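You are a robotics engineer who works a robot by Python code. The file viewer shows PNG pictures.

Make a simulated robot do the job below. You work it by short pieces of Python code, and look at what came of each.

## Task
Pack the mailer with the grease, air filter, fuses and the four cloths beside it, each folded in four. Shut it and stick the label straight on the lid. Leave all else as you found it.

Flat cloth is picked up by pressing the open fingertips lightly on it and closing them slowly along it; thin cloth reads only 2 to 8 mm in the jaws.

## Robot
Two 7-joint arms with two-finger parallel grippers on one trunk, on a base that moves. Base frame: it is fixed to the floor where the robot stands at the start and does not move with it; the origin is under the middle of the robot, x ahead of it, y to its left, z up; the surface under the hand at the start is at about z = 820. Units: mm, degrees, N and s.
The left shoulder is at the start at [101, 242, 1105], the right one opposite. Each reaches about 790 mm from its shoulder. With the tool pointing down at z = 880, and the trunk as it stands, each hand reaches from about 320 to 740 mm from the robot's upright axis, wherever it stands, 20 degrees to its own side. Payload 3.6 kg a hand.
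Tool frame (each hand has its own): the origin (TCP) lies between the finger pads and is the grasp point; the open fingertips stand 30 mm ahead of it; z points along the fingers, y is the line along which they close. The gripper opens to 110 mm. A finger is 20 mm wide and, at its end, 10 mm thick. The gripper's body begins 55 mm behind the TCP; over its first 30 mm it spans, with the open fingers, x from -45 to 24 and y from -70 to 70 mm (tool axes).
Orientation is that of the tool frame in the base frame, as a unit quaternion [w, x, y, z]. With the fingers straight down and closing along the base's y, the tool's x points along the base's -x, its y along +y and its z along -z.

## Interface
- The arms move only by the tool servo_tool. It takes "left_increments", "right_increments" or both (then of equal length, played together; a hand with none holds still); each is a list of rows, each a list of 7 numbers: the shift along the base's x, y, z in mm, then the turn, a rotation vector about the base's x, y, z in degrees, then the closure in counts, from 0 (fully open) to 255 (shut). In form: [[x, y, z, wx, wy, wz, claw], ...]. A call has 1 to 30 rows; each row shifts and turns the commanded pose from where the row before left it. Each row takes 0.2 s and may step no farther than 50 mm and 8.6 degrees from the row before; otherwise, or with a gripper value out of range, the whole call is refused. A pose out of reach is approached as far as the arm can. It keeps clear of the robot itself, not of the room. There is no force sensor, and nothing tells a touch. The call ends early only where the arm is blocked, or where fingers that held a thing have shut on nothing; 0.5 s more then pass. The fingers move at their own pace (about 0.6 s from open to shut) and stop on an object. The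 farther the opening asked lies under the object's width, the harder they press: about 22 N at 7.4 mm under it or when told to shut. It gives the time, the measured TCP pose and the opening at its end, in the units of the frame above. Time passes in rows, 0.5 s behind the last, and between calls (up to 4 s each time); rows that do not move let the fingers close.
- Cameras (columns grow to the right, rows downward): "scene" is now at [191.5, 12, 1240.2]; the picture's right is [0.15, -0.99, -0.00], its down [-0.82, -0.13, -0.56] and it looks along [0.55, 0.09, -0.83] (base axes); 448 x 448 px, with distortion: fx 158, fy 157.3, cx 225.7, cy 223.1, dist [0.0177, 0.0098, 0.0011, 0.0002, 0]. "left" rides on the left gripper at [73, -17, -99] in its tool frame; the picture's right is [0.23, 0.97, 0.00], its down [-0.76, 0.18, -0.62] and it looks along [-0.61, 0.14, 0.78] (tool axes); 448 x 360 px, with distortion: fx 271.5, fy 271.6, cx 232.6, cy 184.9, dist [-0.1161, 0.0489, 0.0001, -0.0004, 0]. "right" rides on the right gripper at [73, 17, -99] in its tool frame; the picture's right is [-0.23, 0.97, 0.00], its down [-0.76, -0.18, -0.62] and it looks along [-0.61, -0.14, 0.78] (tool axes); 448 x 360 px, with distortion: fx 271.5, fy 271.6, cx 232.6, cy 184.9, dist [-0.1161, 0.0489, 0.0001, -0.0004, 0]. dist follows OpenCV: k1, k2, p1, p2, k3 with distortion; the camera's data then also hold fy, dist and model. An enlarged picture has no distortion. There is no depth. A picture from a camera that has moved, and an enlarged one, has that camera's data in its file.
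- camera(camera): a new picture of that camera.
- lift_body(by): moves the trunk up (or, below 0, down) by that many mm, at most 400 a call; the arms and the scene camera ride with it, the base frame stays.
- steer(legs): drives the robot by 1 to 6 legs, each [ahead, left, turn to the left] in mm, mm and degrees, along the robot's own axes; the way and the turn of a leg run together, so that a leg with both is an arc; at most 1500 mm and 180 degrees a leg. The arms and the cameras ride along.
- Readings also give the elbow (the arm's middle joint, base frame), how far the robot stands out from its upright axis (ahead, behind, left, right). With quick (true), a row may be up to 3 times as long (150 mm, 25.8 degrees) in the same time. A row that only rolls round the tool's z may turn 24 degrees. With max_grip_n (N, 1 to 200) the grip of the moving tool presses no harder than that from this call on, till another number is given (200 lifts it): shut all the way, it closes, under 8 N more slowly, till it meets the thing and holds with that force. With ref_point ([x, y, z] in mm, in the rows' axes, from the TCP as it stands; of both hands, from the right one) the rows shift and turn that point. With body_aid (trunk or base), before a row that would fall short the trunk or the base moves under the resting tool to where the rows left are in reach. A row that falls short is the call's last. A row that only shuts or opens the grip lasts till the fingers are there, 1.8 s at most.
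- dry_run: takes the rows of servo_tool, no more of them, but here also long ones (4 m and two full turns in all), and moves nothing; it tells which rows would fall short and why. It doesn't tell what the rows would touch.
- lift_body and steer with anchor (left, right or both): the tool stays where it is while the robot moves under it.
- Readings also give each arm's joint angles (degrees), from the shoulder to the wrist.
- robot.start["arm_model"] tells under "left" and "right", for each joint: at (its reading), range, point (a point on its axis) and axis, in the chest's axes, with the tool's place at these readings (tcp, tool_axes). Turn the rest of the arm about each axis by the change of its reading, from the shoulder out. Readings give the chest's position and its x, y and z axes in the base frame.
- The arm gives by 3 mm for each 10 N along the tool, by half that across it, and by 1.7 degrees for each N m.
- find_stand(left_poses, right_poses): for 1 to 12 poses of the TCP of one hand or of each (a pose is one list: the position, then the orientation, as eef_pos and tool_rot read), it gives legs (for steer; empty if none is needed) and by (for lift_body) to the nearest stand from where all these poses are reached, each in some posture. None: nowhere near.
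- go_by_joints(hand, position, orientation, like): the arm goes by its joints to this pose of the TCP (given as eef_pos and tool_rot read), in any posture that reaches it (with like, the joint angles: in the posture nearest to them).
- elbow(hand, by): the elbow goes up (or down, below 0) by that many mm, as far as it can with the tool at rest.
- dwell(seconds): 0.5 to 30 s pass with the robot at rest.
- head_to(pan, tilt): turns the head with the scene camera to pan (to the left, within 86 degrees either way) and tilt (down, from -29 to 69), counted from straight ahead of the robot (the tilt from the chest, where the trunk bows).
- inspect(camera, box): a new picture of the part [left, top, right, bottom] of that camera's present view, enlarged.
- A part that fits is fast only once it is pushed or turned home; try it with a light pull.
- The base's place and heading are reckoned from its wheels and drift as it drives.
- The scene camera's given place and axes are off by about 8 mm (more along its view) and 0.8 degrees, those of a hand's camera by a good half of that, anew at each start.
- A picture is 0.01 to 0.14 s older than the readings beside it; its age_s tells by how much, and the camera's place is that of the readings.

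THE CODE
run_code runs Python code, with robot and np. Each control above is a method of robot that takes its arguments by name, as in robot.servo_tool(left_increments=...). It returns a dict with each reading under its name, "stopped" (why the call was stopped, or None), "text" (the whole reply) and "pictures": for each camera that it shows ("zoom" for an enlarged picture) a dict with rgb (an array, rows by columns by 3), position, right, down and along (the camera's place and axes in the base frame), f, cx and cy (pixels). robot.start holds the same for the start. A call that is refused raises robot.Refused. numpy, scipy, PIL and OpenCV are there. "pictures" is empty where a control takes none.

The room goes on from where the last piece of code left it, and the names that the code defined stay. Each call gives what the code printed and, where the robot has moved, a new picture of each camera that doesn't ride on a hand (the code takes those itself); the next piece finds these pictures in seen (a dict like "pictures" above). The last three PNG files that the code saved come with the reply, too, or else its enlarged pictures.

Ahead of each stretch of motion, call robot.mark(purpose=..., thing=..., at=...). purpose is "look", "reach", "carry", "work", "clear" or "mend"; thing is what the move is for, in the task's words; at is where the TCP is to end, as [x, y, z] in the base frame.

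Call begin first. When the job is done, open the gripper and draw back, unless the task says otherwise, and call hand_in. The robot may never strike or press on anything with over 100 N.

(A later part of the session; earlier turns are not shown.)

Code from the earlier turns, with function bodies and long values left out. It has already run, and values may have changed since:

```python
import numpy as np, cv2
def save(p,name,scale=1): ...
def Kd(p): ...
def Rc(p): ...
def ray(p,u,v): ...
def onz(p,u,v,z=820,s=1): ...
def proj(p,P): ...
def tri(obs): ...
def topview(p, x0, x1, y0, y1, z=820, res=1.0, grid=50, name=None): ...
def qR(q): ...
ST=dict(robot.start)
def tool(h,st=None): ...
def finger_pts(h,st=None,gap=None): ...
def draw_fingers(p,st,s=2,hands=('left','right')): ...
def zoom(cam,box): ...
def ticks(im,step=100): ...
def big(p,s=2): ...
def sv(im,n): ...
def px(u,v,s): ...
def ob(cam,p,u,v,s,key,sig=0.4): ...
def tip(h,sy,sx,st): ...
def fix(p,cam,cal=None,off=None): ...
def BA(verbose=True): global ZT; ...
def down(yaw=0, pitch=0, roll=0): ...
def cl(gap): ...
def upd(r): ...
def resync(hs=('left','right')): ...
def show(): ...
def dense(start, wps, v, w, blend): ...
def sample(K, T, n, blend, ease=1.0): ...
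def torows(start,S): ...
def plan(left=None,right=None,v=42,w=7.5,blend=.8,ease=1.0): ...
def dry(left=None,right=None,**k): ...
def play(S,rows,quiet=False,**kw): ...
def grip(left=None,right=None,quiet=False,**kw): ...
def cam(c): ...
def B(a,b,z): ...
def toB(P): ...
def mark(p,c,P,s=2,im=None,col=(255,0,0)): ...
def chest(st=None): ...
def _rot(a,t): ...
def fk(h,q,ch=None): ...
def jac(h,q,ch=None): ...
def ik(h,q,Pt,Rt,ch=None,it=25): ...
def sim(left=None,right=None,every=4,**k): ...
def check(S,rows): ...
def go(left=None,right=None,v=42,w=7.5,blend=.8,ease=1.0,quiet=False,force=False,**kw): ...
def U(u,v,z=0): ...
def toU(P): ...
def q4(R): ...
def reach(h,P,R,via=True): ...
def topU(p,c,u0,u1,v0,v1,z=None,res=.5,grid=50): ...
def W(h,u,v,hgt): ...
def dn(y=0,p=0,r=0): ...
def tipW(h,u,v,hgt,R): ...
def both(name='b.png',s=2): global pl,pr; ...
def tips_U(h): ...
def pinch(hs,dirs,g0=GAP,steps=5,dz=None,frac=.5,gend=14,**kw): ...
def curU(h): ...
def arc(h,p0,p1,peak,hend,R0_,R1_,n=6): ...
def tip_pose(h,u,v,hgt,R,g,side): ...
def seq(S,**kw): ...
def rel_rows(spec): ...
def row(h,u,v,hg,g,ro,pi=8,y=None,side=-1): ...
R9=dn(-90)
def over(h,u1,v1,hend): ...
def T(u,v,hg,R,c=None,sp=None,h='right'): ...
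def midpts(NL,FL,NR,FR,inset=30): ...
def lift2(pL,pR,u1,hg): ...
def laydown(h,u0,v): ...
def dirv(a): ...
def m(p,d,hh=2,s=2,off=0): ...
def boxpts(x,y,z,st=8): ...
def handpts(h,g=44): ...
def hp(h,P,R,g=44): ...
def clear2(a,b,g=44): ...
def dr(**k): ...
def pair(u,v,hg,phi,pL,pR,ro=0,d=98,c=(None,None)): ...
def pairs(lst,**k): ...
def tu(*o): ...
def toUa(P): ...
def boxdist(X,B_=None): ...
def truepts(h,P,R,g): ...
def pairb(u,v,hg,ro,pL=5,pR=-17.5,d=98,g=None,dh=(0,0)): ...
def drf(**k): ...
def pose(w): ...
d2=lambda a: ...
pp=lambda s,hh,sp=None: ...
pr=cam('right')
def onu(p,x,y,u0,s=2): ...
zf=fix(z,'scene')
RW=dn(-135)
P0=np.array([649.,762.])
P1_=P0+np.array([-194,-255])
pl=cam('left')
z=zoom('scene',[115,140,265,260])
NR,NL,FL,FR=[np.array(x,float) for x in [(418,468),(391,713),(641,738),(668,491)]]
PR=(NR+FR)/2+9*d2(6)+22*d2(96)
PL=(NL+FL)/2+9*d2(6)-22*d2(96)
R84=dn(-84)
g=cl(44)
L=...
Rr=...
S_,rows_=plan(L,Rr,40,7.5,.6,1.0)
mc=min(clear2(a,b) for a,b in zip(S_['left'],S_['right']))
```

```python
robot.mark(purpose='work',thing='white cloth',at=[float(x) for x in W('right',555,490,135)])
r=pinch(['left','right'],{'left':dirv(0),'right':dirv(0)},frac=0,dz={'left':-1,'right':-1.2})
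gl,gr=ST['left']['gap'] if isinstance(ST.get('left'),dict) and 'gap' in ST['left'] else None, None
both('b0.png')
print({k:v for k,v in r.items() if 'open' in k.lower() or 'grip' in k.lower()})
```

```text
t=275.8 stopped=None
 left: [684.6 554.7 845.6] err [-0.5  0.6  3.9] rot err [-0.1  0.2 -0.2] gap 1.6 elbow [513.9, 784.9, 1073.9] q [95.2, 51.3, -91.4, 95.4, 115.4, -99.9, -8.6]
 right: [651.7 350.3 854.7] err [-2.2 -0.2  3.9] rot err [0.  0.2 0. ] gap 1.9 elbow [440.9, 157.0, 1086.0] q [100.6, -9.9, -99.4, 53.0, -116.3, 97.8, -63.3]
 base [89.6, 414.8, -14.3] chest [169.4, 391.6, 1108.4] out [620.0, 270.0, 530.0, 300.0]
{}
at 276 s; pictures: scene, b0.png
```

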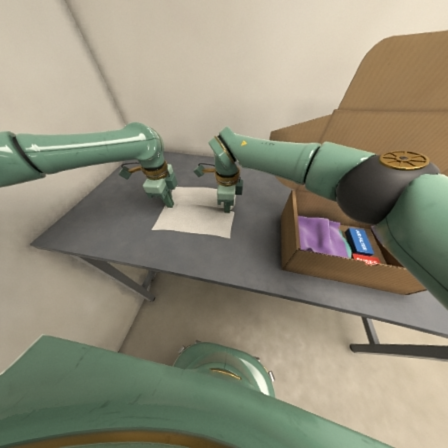

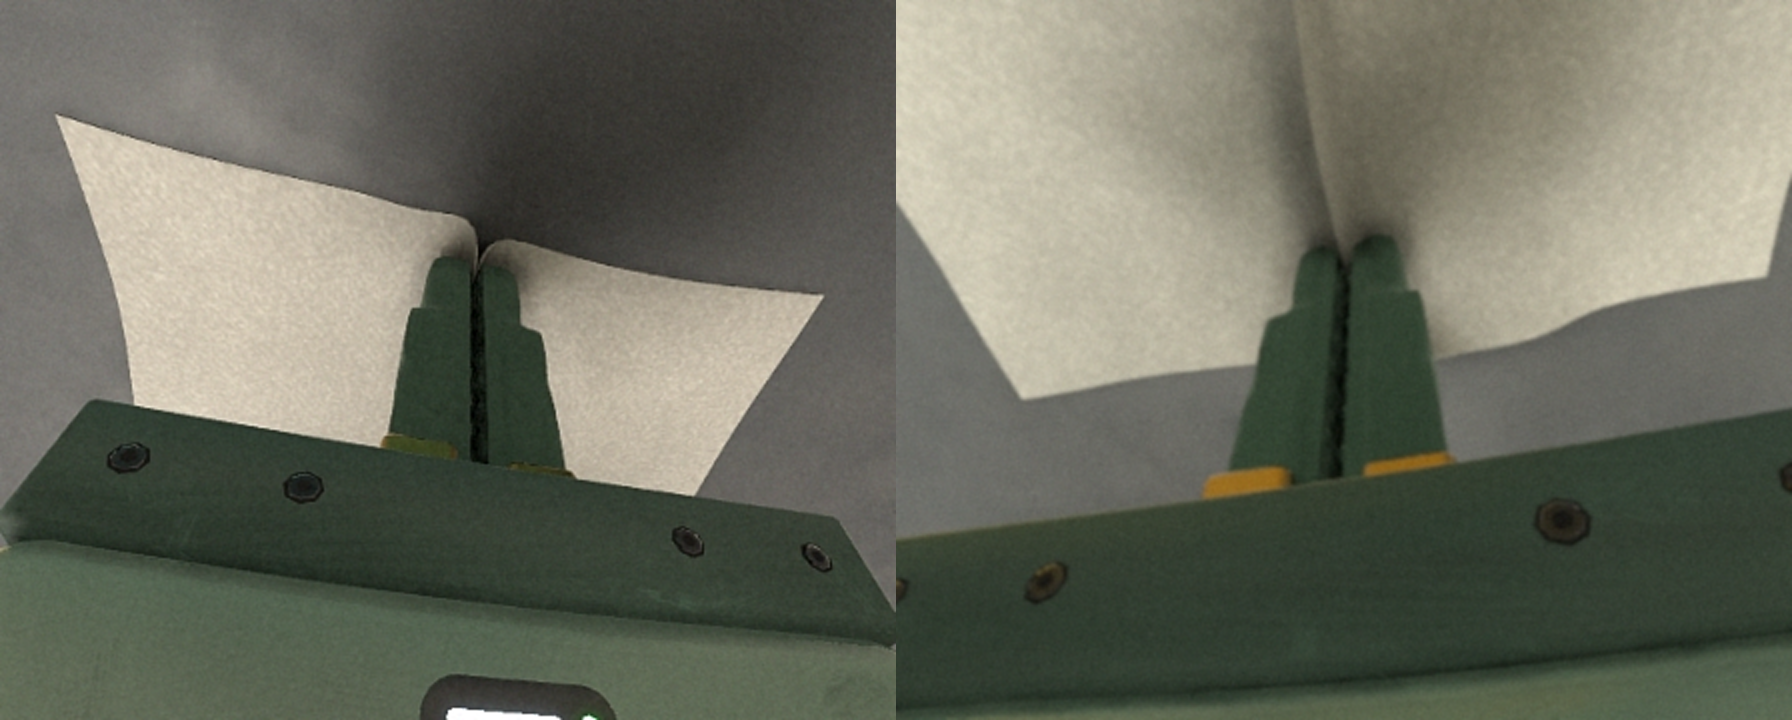

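```python
plf=fix(pl,'left'); prf=fix(pr,'right')
m(plf,dict(NL=(55,113),FL=(824,295)),hh=1); m(prf,dict(NR=(1023,399),FR=(1767,277)),hh=1,off=896); print(tips_U('left'),tips_U('right'))
def pr2(u,v,hg,phi=96,d=203.5,sp=None):
    e=d2(phi)*d/2; R=dn(phi-180)
    return T(u+e[0],v+e[1],hg,R,None,sp,h='left'),T(u-e[0],v-e[1],hg,R,None,sp,h='right')
PP=[pr2(540,603,50),pr2(548,598,100,95),pr2(552,594,128,94)]
r=go(left=[p[0] for p in PP],right=[p[1] for p in PP],v=24)
z=zoom('scene',[125,140,265,260]); sv(big(z,2),'z.png'); both('b.png')
```

```text
NL [417. 722.]; FL [624. 740.]; 
NR [437. 470.]; FR [653. 490.]; 
[[525.8 704.9 819. ]
 [527.3 705.  819. ]] [[546.5 501.5 821.7]
 [548.4 501.7 821.7]]
t=277.7 stopped=None
 left: [700.6 541.4 976.1] err [0.7 0.4 2.1] rot err [-0.2  0.3 -0.1] gap 1.6 elbow [523.1, 768.9, 1137.1] q [111.3, 47.9, -90.6, 91.0, 135.2, -117.3, -3.0]
 right: [658.4 338.6 983.9] err [-2.3 -0.1  1.9] rot err [0.  0.  0.2] gap 1.9 elbow [434.7, 154.1, 1164.9] q [115.4, -9.1, -97.4, 51.4, -110.3, 110.0, -70.2]
 base [89.6, 414.8, -14.3] chest [170.4, 391.6, 1108.2] out [630.0, 270.0, 520.0, 300.0]
at 278 s; pictures: scene, z.png, b.png
```

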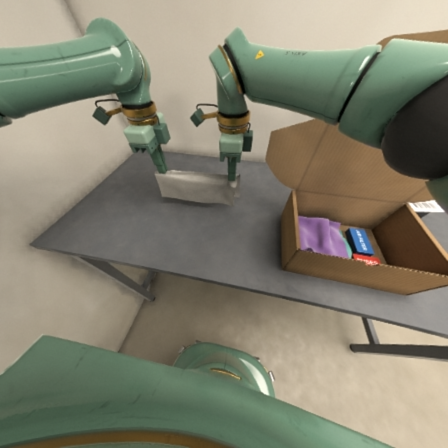

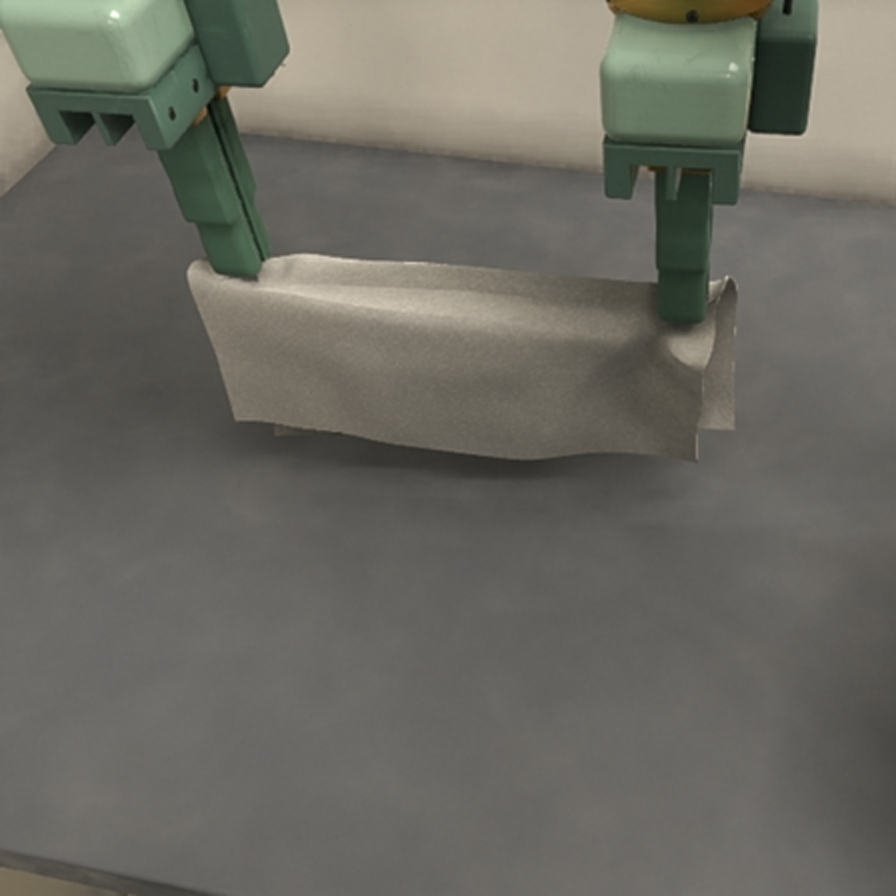

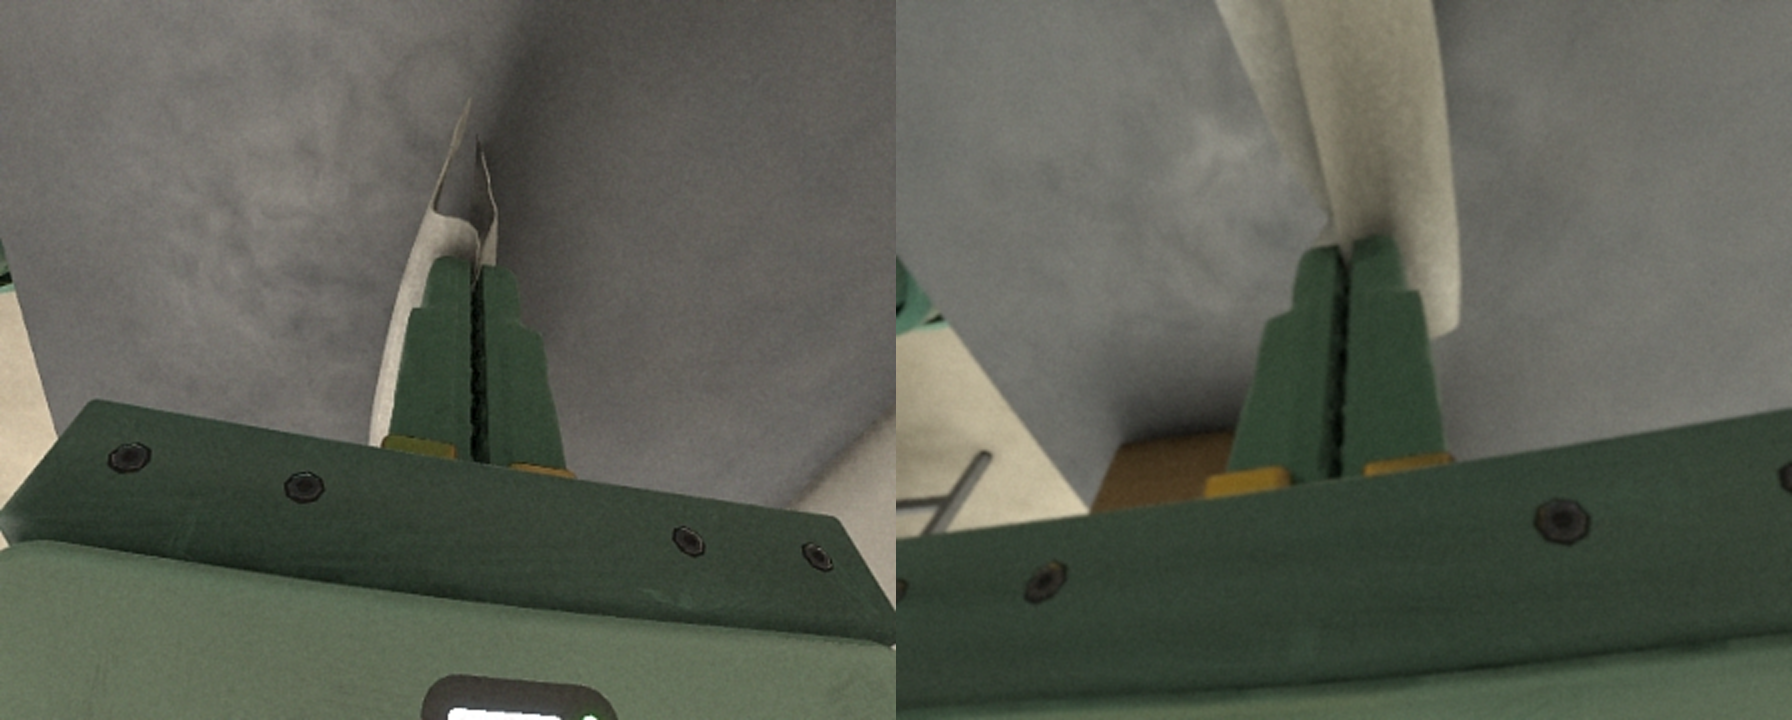

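```python
PP=[pr2(552,593,99,93),pr2(520,591,91,92),pr2(432,587,14,90),pr2(418,586,5,90)]
robot.mark(purpose='work',thing='white cloth',at=[float(x) for x in PP[-1][1][0]])
r=go(left=[p[0] for p in PP],right=[p[1] for p in PP],v=22,blend=.6)
z0=zoom('scene',[125,160,265,280]); sv(big(z0,2),'z0.png')
robot.mark(purpose='clear',thing='white cloth',at=[float(x) for x in W('right',405,486,55)])
S={'left':[],'right':[]}
for g_,hh in [(14,5),(26,6),(34,8),(34,16),(36,36),(40,55)]:
    S['left'].append(row('left',419,687.75,hh,g_,0,0,y=-90,side=1)); S['right'].append(row('right',419,484.25,hh,g_,0,0,y=-90,side=1))
r=seq(S)
z=zoom('scene',[125,160,265,280]); both('b.png'); sv(topU(z,'scene',340,620,420,760,res=0.4),'t.png')
```

```text
t=281.3 stopped=None
 left: [574.8 565.3 853.4] err [-0.2  0.7  2.4] rot err [-0.3 -0.1  0.2] gap 1.6 elbow [475.0, 836.0, 1079.1] q [94.8, 63.0, -92.5, 123.6, 112.4, -100.7, 2.7]
 right: [519.6 364.7 861.1] err [-2.3 -0.6  2.1] rot err [-0.3 -0.1  0.1] gap 1.9 elbow [434.2, 91.1, 1089.0] q [100.8, 2.2, -97.2, 95.0, -123.8, 100.0, -28.0]
 base [89.7, 414.8, -14.3] chest [170.0, 391.7, 1108.7] out [490.0, 270.0, 570.0, 300.0]
t=283.0 stopped=None
 left: [556.5 570.3 903.1] err [-0.1  1.   2.1] rot err [ 0.1 -0.1 -0.2] gap 39.8 elbow [467.1, 845.0, 1105.1] q [103.4, 65.5, -92.8, 129.0, 122.5, -106.8, 7.5]
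 right: [500.8 369.1 911.2] err [-2.7 -0.8  2.2] rot err [-0.1  0.2  0.2] gap 40.0 elbow [434.1, 87.9, 1116.1] q [105.3, 2.8, -92.7, 99.8, -121.5, 105.5, -26.9]
 base [89.7, 414.8, -14.3] chest [169.9, 391.7, 1109.1] out [480.0, 270.0, 580.0, 300.0]
at 283 s; pictures: scene, z0.png, b.png, t.png
```

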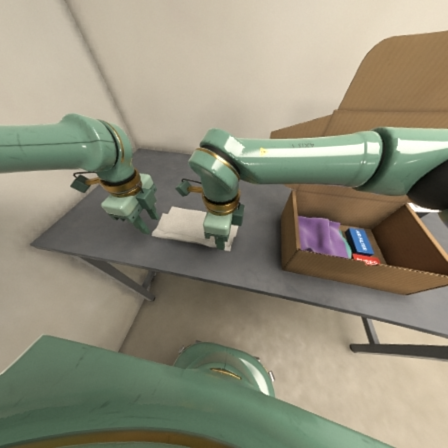

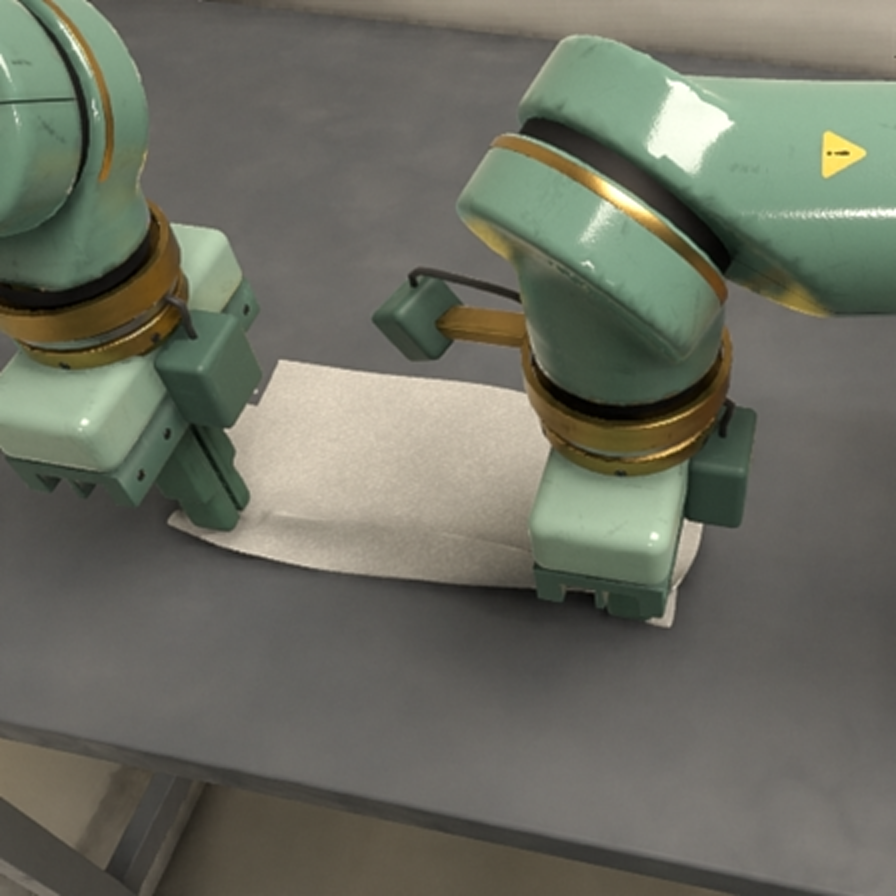

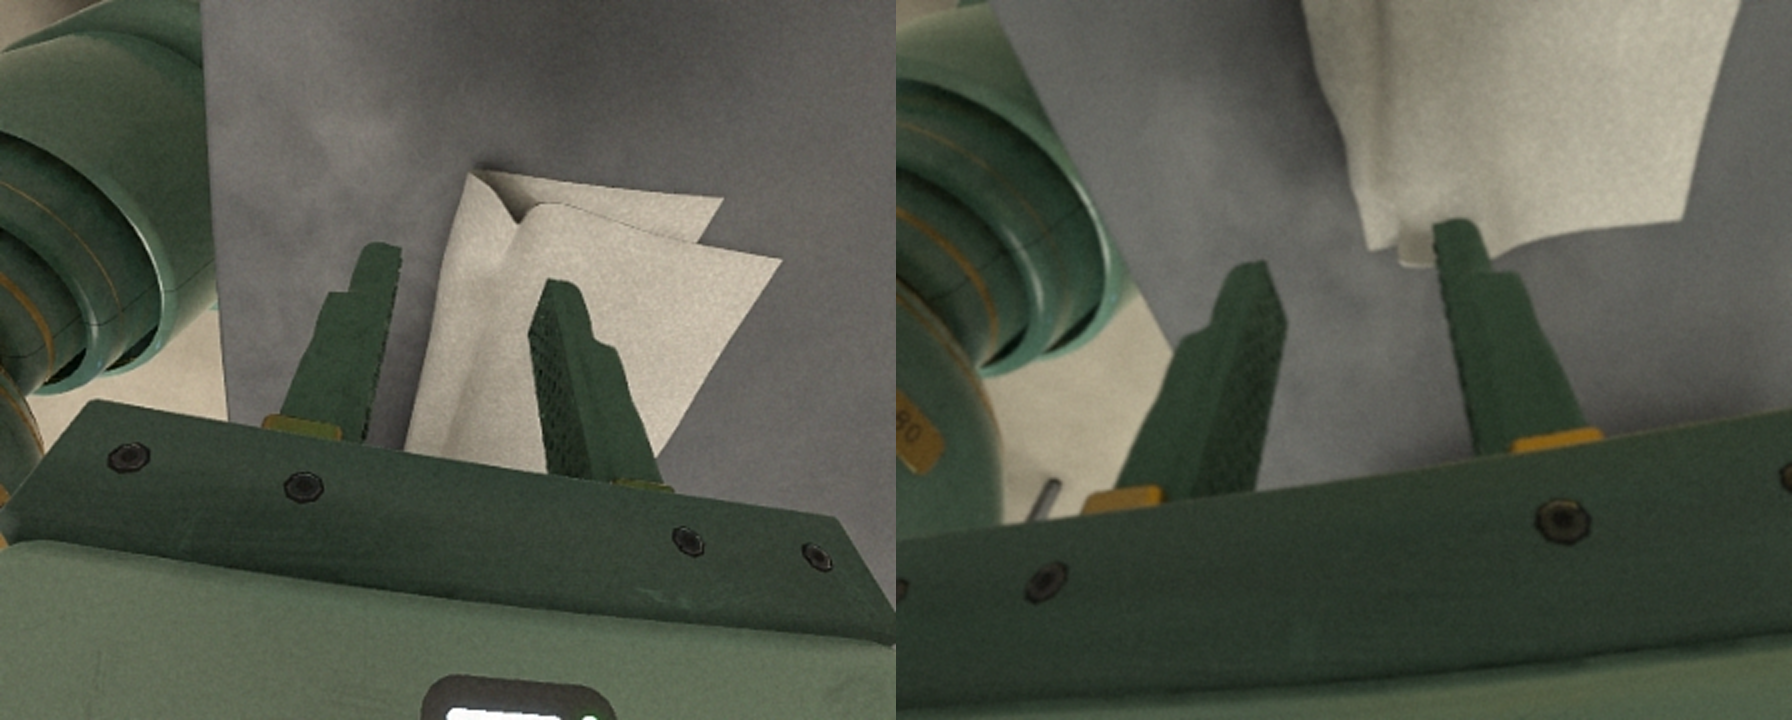

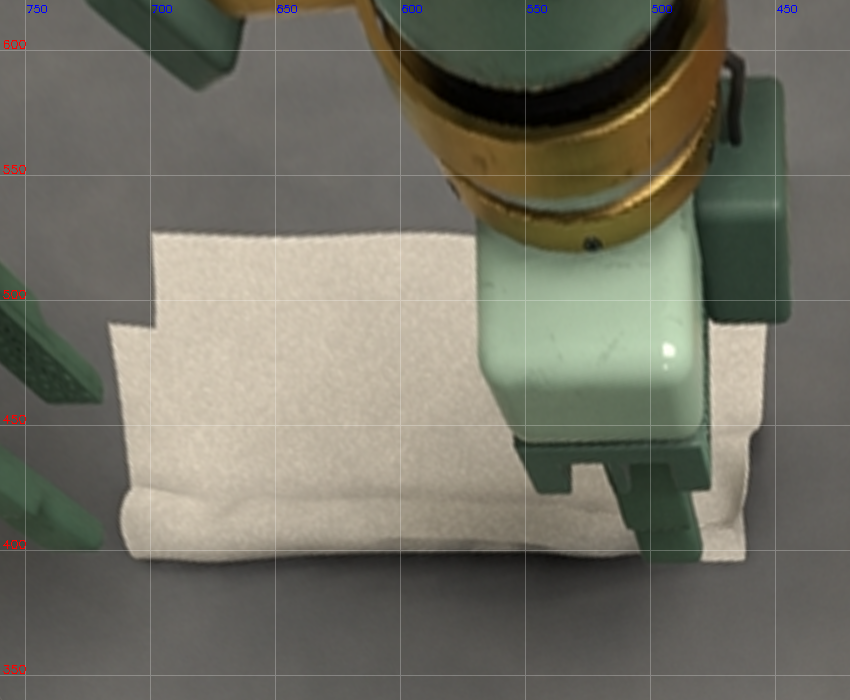

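```python
plf=fix(pl,'left'); prf=fix(pr,'right')
m(plf,dict(cL=(470,174),c2=(440,265),c3=(406,450)),hh=8); m(plf,dict(bFL=(723,198),tFL=(781,260)),hh=2)
m(prf,dict(cR=(1368,250),c2=(1345,150),c3=(1303,5)),hh=8,off=896); m(prf,dict(FR=(1683,220)),hh=2,off=896)
robot.mark(purpose='mend',thing='white cloth',at=[float(x) for x in W('right',398,484,0)])
g=cl(38)
r=go(left=[T(396,688,20,R9,g,h='left'),T(396,688,-1.2,R9,g,10,h='left')],right=[T(398,484.5,22,R9,g),T(398,484.5,0.8,R9,g,10)],v=20,blend=.5)
both('b0.png')
r=pinch(['left','right'],{'left':dirv(0),'right':dirv(0)},g0=38)
both('b.png')
```

```text
cL [395. 707.]; c2 [392. 671.]; c3 [395. 569.]; 
bFL [488. 718.]; tFL [523. 701.]; 
cR [395. 465.]; c2 [395. 499.]; c3 [393. 540.]; 
FR [506. 451.]; 
t=284.6 stopped=None
 left: [553.8 571.4 847.4] err [0.  1.1 2.6] rot err [ 0.2 -0.  -0.3] gap 39.8 elbow [467.2, 844.1, 1079.1] q [94.5, 65.1, -94.3, 128.1, 110.2, -99.8, 4.5]
 right: [500.7 369.4 856.9] err [-1.9 -1.   2.1] rot err [-0.2  0.   0.1] gap 40.0 elbow [433.9, 91.2, 1082.9] q [99.7, 2.3, -97.2, 98.7, -125.4, 100.5, -24.6]
 base [89.6, 414.8, -14.3] chest [169.7, 391.6, 1109.1] out [480.0, 270.0, 580.0, 300.0]
t=286.2 stopped=None
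 left: [570.2 566.9 847.6] err [-0.5  0.9  2.8] rot err [ 0.3  0.1 -0.1] gap 2.1 elbow [474.0, 836.1, 1078.8] q [94.6, 63.1, -93.8, 124.2, 111.2, -100.0, 2.8]
 right: [517.6 364.8 857.7] err [-1.9 -1.3  2.9] rot err [-0.1  0.1  0.1] gap 1.9 elbow [433.9, 89.9, 1085.2] q [100.1, 2.3, -97.2, 95.3, -124.3, 99.9, -27.8]
 base [89.6, 414.8, -14.3] chest [169.6, 391.5, 1109.1] out [490.0, 270.0, 570.0, 300.0]
at 286 s; pictures: scene, b0.png, b.png
```

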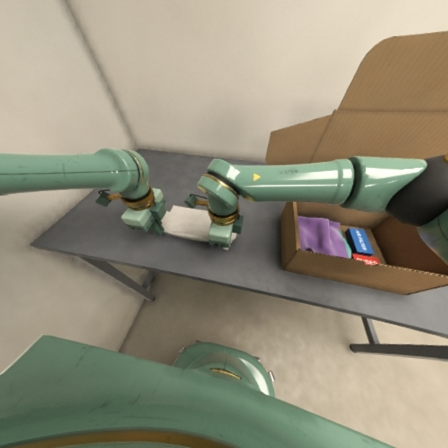

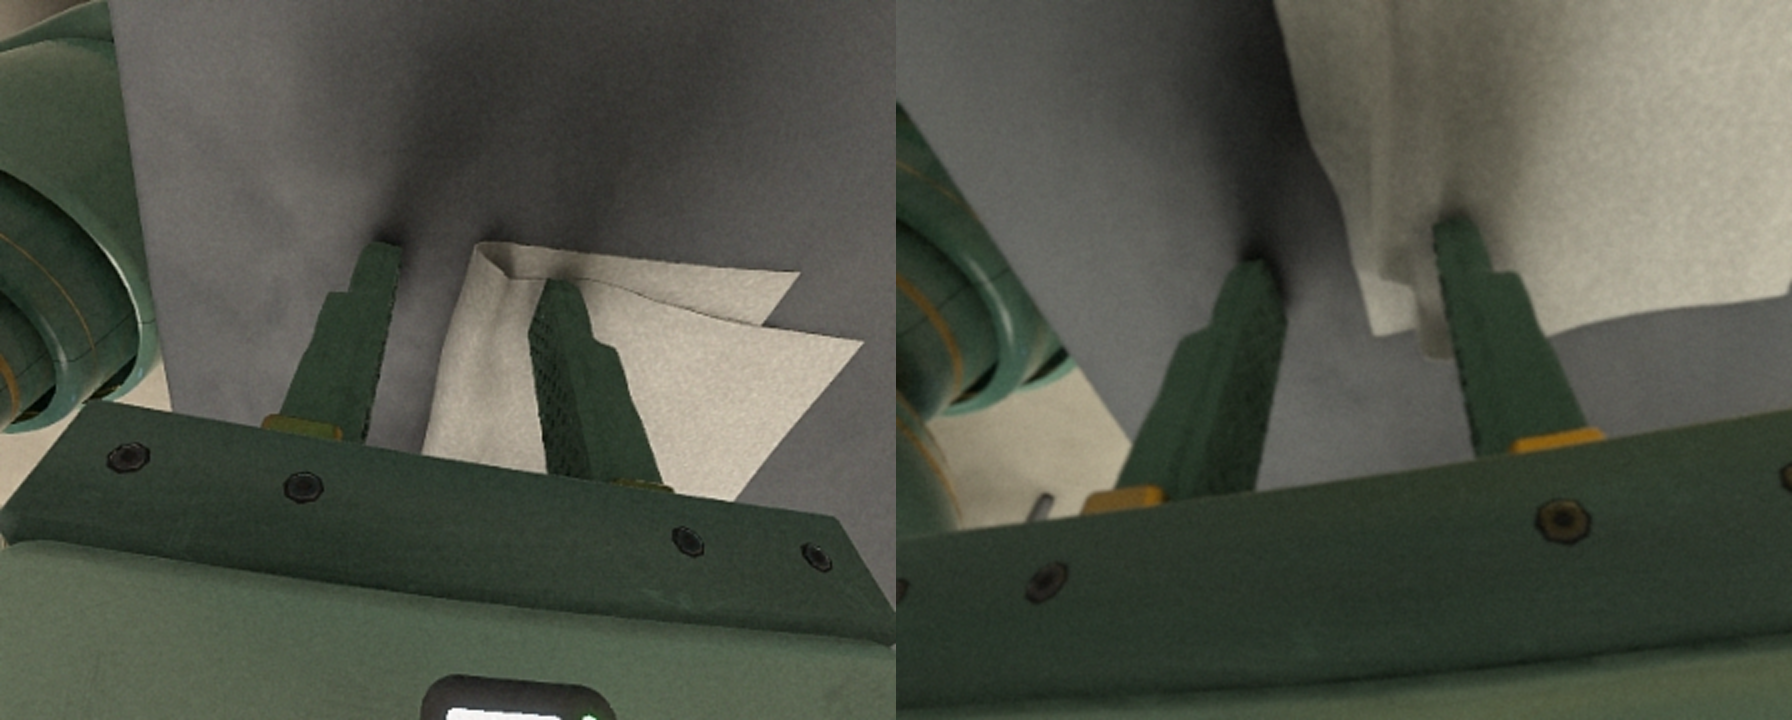

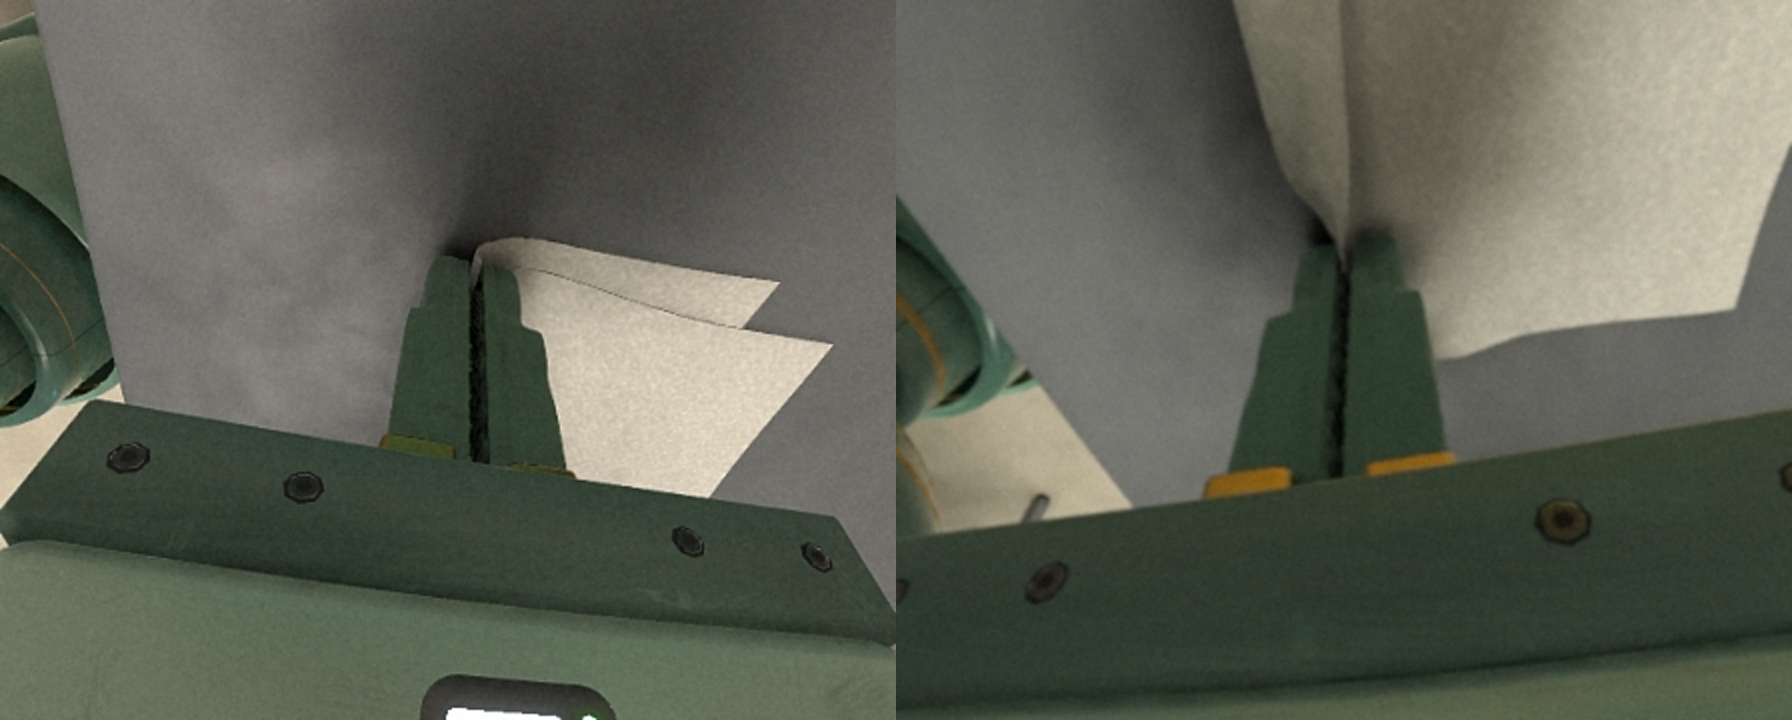

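```python
PP=[pr2(408,586,50,90),pr2(385,586,112,90),pr2(368,586,132,90)]
robot.mark(purpose='work',thing='white cloth',at=[float(x) for x in pr2(520,586,5,90)[1][0]])
r=go(left=[p[0] for p in PP],right=[p[1] for p in PP],v=24)
z=zoom('scene',[105,170,255,290]); sv(big(z,2),'z.png'); both('b.png')
```

```text
t=288.3 stopped=None
 left: [526.5 577.6 980.1] err [-0.   0.7  2.1] rot err [0.  0.  0.1] gap 2.1 elbow [453.0, 856.0, 1136.9] q [116.5, 68.2, -90.1, 134.1, 141.6, -117.4, 16.3]
 right: [470.7 376.7 988.1] err [-2.7 -0.8  2.1] rot err [-0.1  0.2  0.3] gap 1.9 elbow [428.9, 90.7, 1162.9] q [113.6, 2.4, -85.9, 103.8, -115.4, 112.4, -25.4]
 base [89.7, 414.8, -14.3] chest [170.0, 391.3, 1108.5] out [470.0, 270.0, 580.0, 300.0]
at 289 s; pictures: scene, z.png, b.png
```

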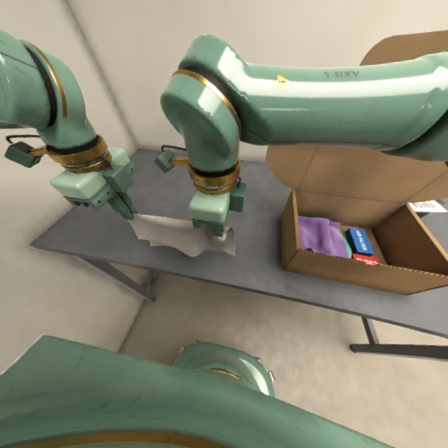

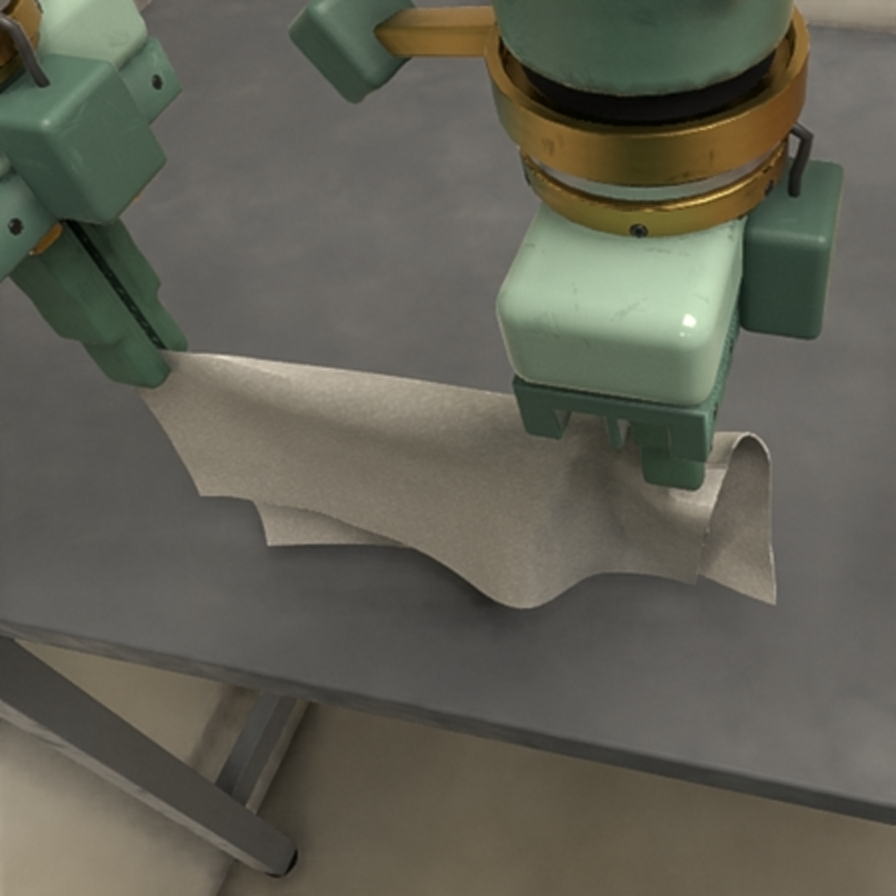

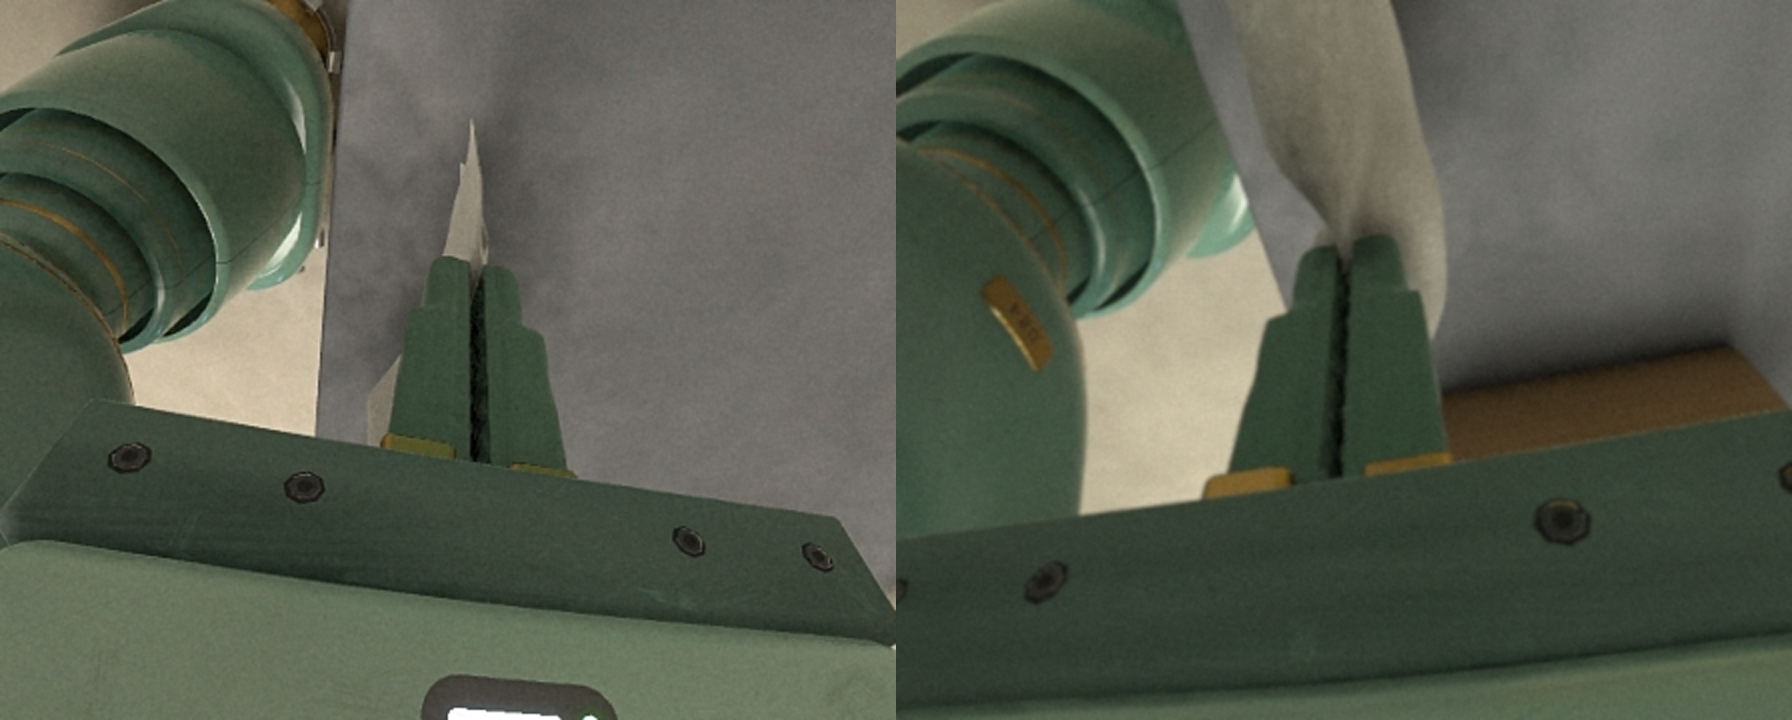

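```python
PP=[pr2(371,586,110,90),pr2(408,586,93,90),pr2(478,586,40,90),pr2(512,586,12,90)]
r=go(left=[p[0] for p in PP],right=[p[1] for p in PP],v=22,blend=.6)
z=zoom('scene',[125,160,265,280]); sv(big(z,2),'z.png'); both('b.png'); sv(topU(z,'scene',340,620,420,760,res=0.4),'t.png')
```

```text
t=292.0 stopped=None
 left: [666.6 542.4 860.7] err [0.5 0.8 2.7] rot err [ 0.3  0.1 -0.1] gap 2.1 elbow [514.0, 785.9, 1078.1] q [96.4, 51.5, -90.6, 100.6, 116.9, -103.1, -8.2]
 right: [610.9 341.2 867.9] err [-2.1 -1.   1.9] rot err [0.2 0.1 0.2] gap 1.9 elbow [437.9, 111.0, 1093.0] q [101.8, -1.5, -97.0, 71.9, -119.5, 99.7, -47.7]
 base [89.6, 414.8, -14.3] chest [170.2, 391.4, 1108.1] out [580.0, 270.0, 530.0, 300.0]
at 292 s; pictures: scene, z.png, b.png, t.png
```

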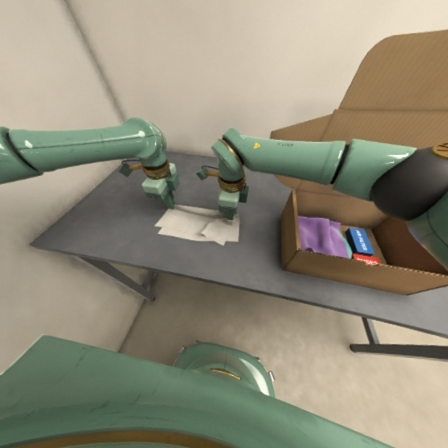

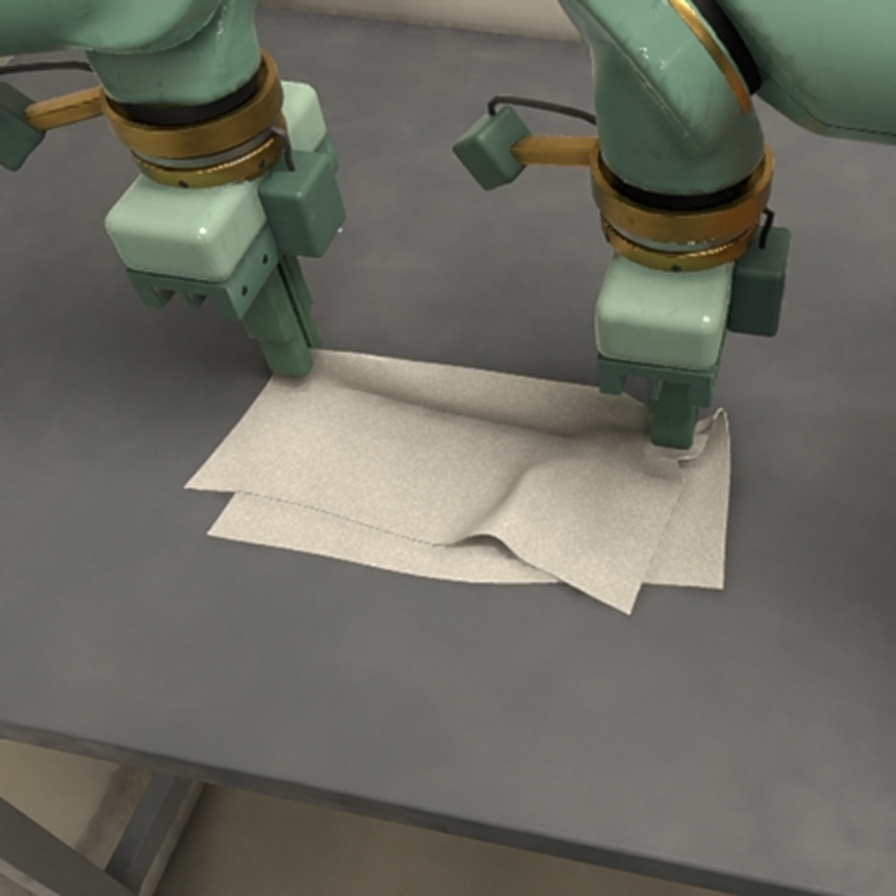

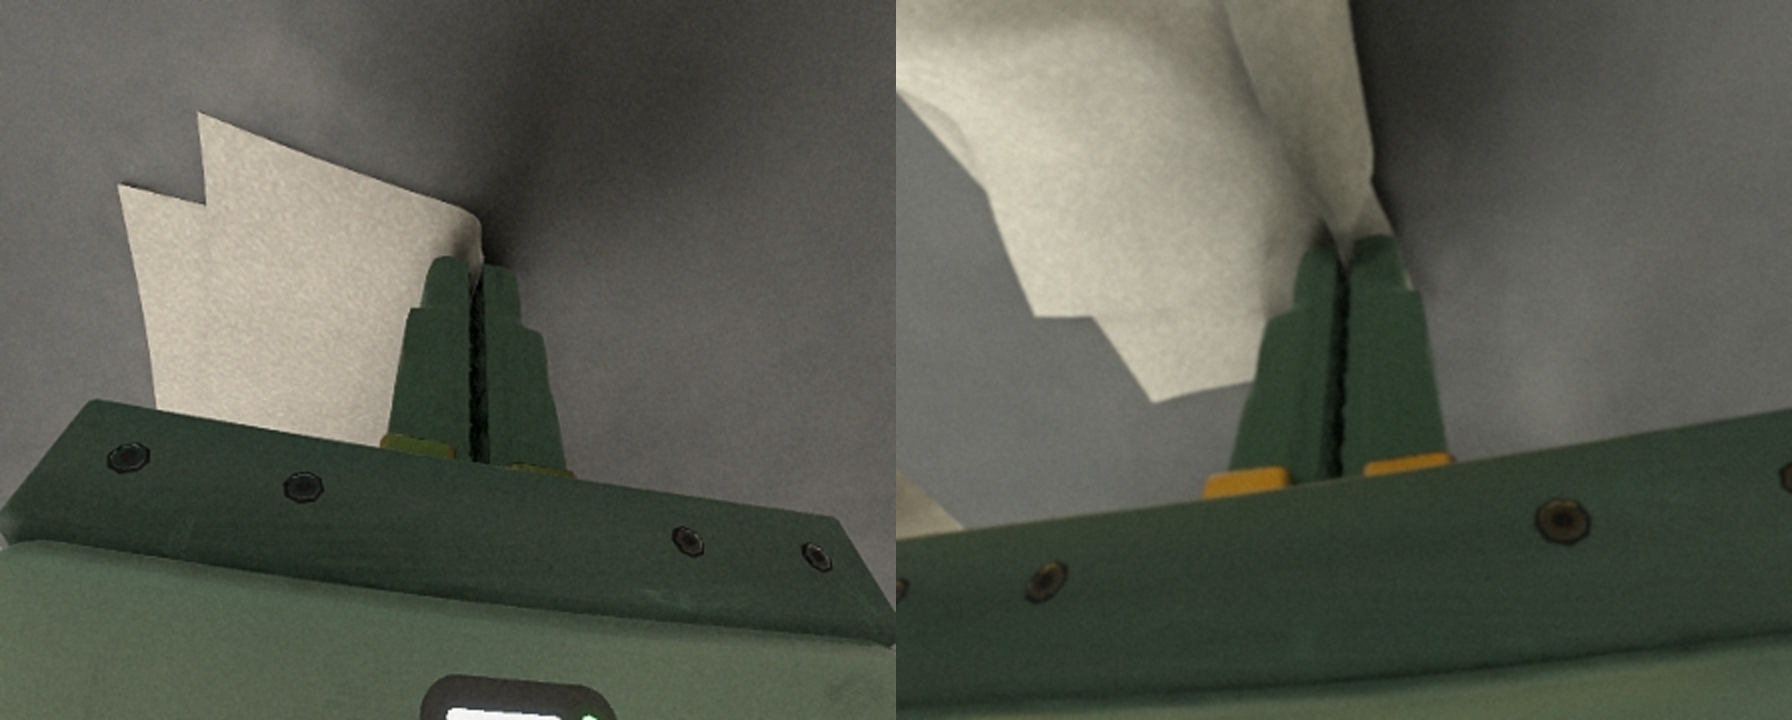

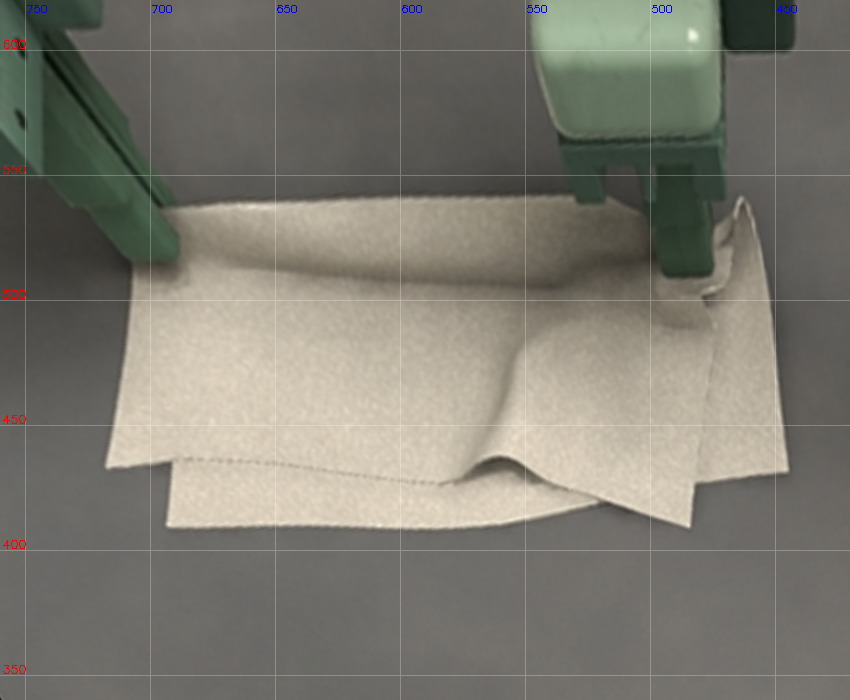

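```python
robot.mark(purpose='clear',thing='white cloth',at=[float(x) for x in W('right',540,486,55)])
S={'left':[],'right':[]}
for g_,du,hh in [(2,2,7),(14,2,6),(26,3,7),(36,10,11),(38,18,22),(40,16,40),(42,8,55)]:
    c=255 if g_==2 else None
    for h,v_ in (('left',687.75),('right',484.25)):
        w=row(h,511+du,v_,hh,g_,0,0,y=-90,side=-1)
        if c: w[2]=255
        S[h].append(w)
r=seq(S)
z=zoom('scene',[125,160,265,280]); both('b.png'); sv(topU(z,'scene',340,620,420,760,res=0.4),'t.png')
```

```text
t=294.2 stopped=None
 left: [693.2 535.7 903.6] err [-0.1  1.   2.6] rot err [-0.1 -0.1 -0. ] gap 42.9 elbow [523.0, 771.2, 1096.9] q [101.4, 48.6, -89.3, 94.2, 123.6, -108.6, -9.2]
 right: [637.9 334.1 910.9] err [-2.3 -1.3  1.9] rot err [ 0.   0.2 -0.1] gap 42.8 elbow [438.9, 124.2, 1121.0] q [106.9, -3.9, -96.7, 63.5, -115.8, 103.3, -55.5]
 base [89.6, 414.8, -14.3] chest [170.2, 391.3, 1108.1] out [610.0, 270.0, 520.0, 300.0]
at 294 s; pictures: scene, b.png, t.png
```

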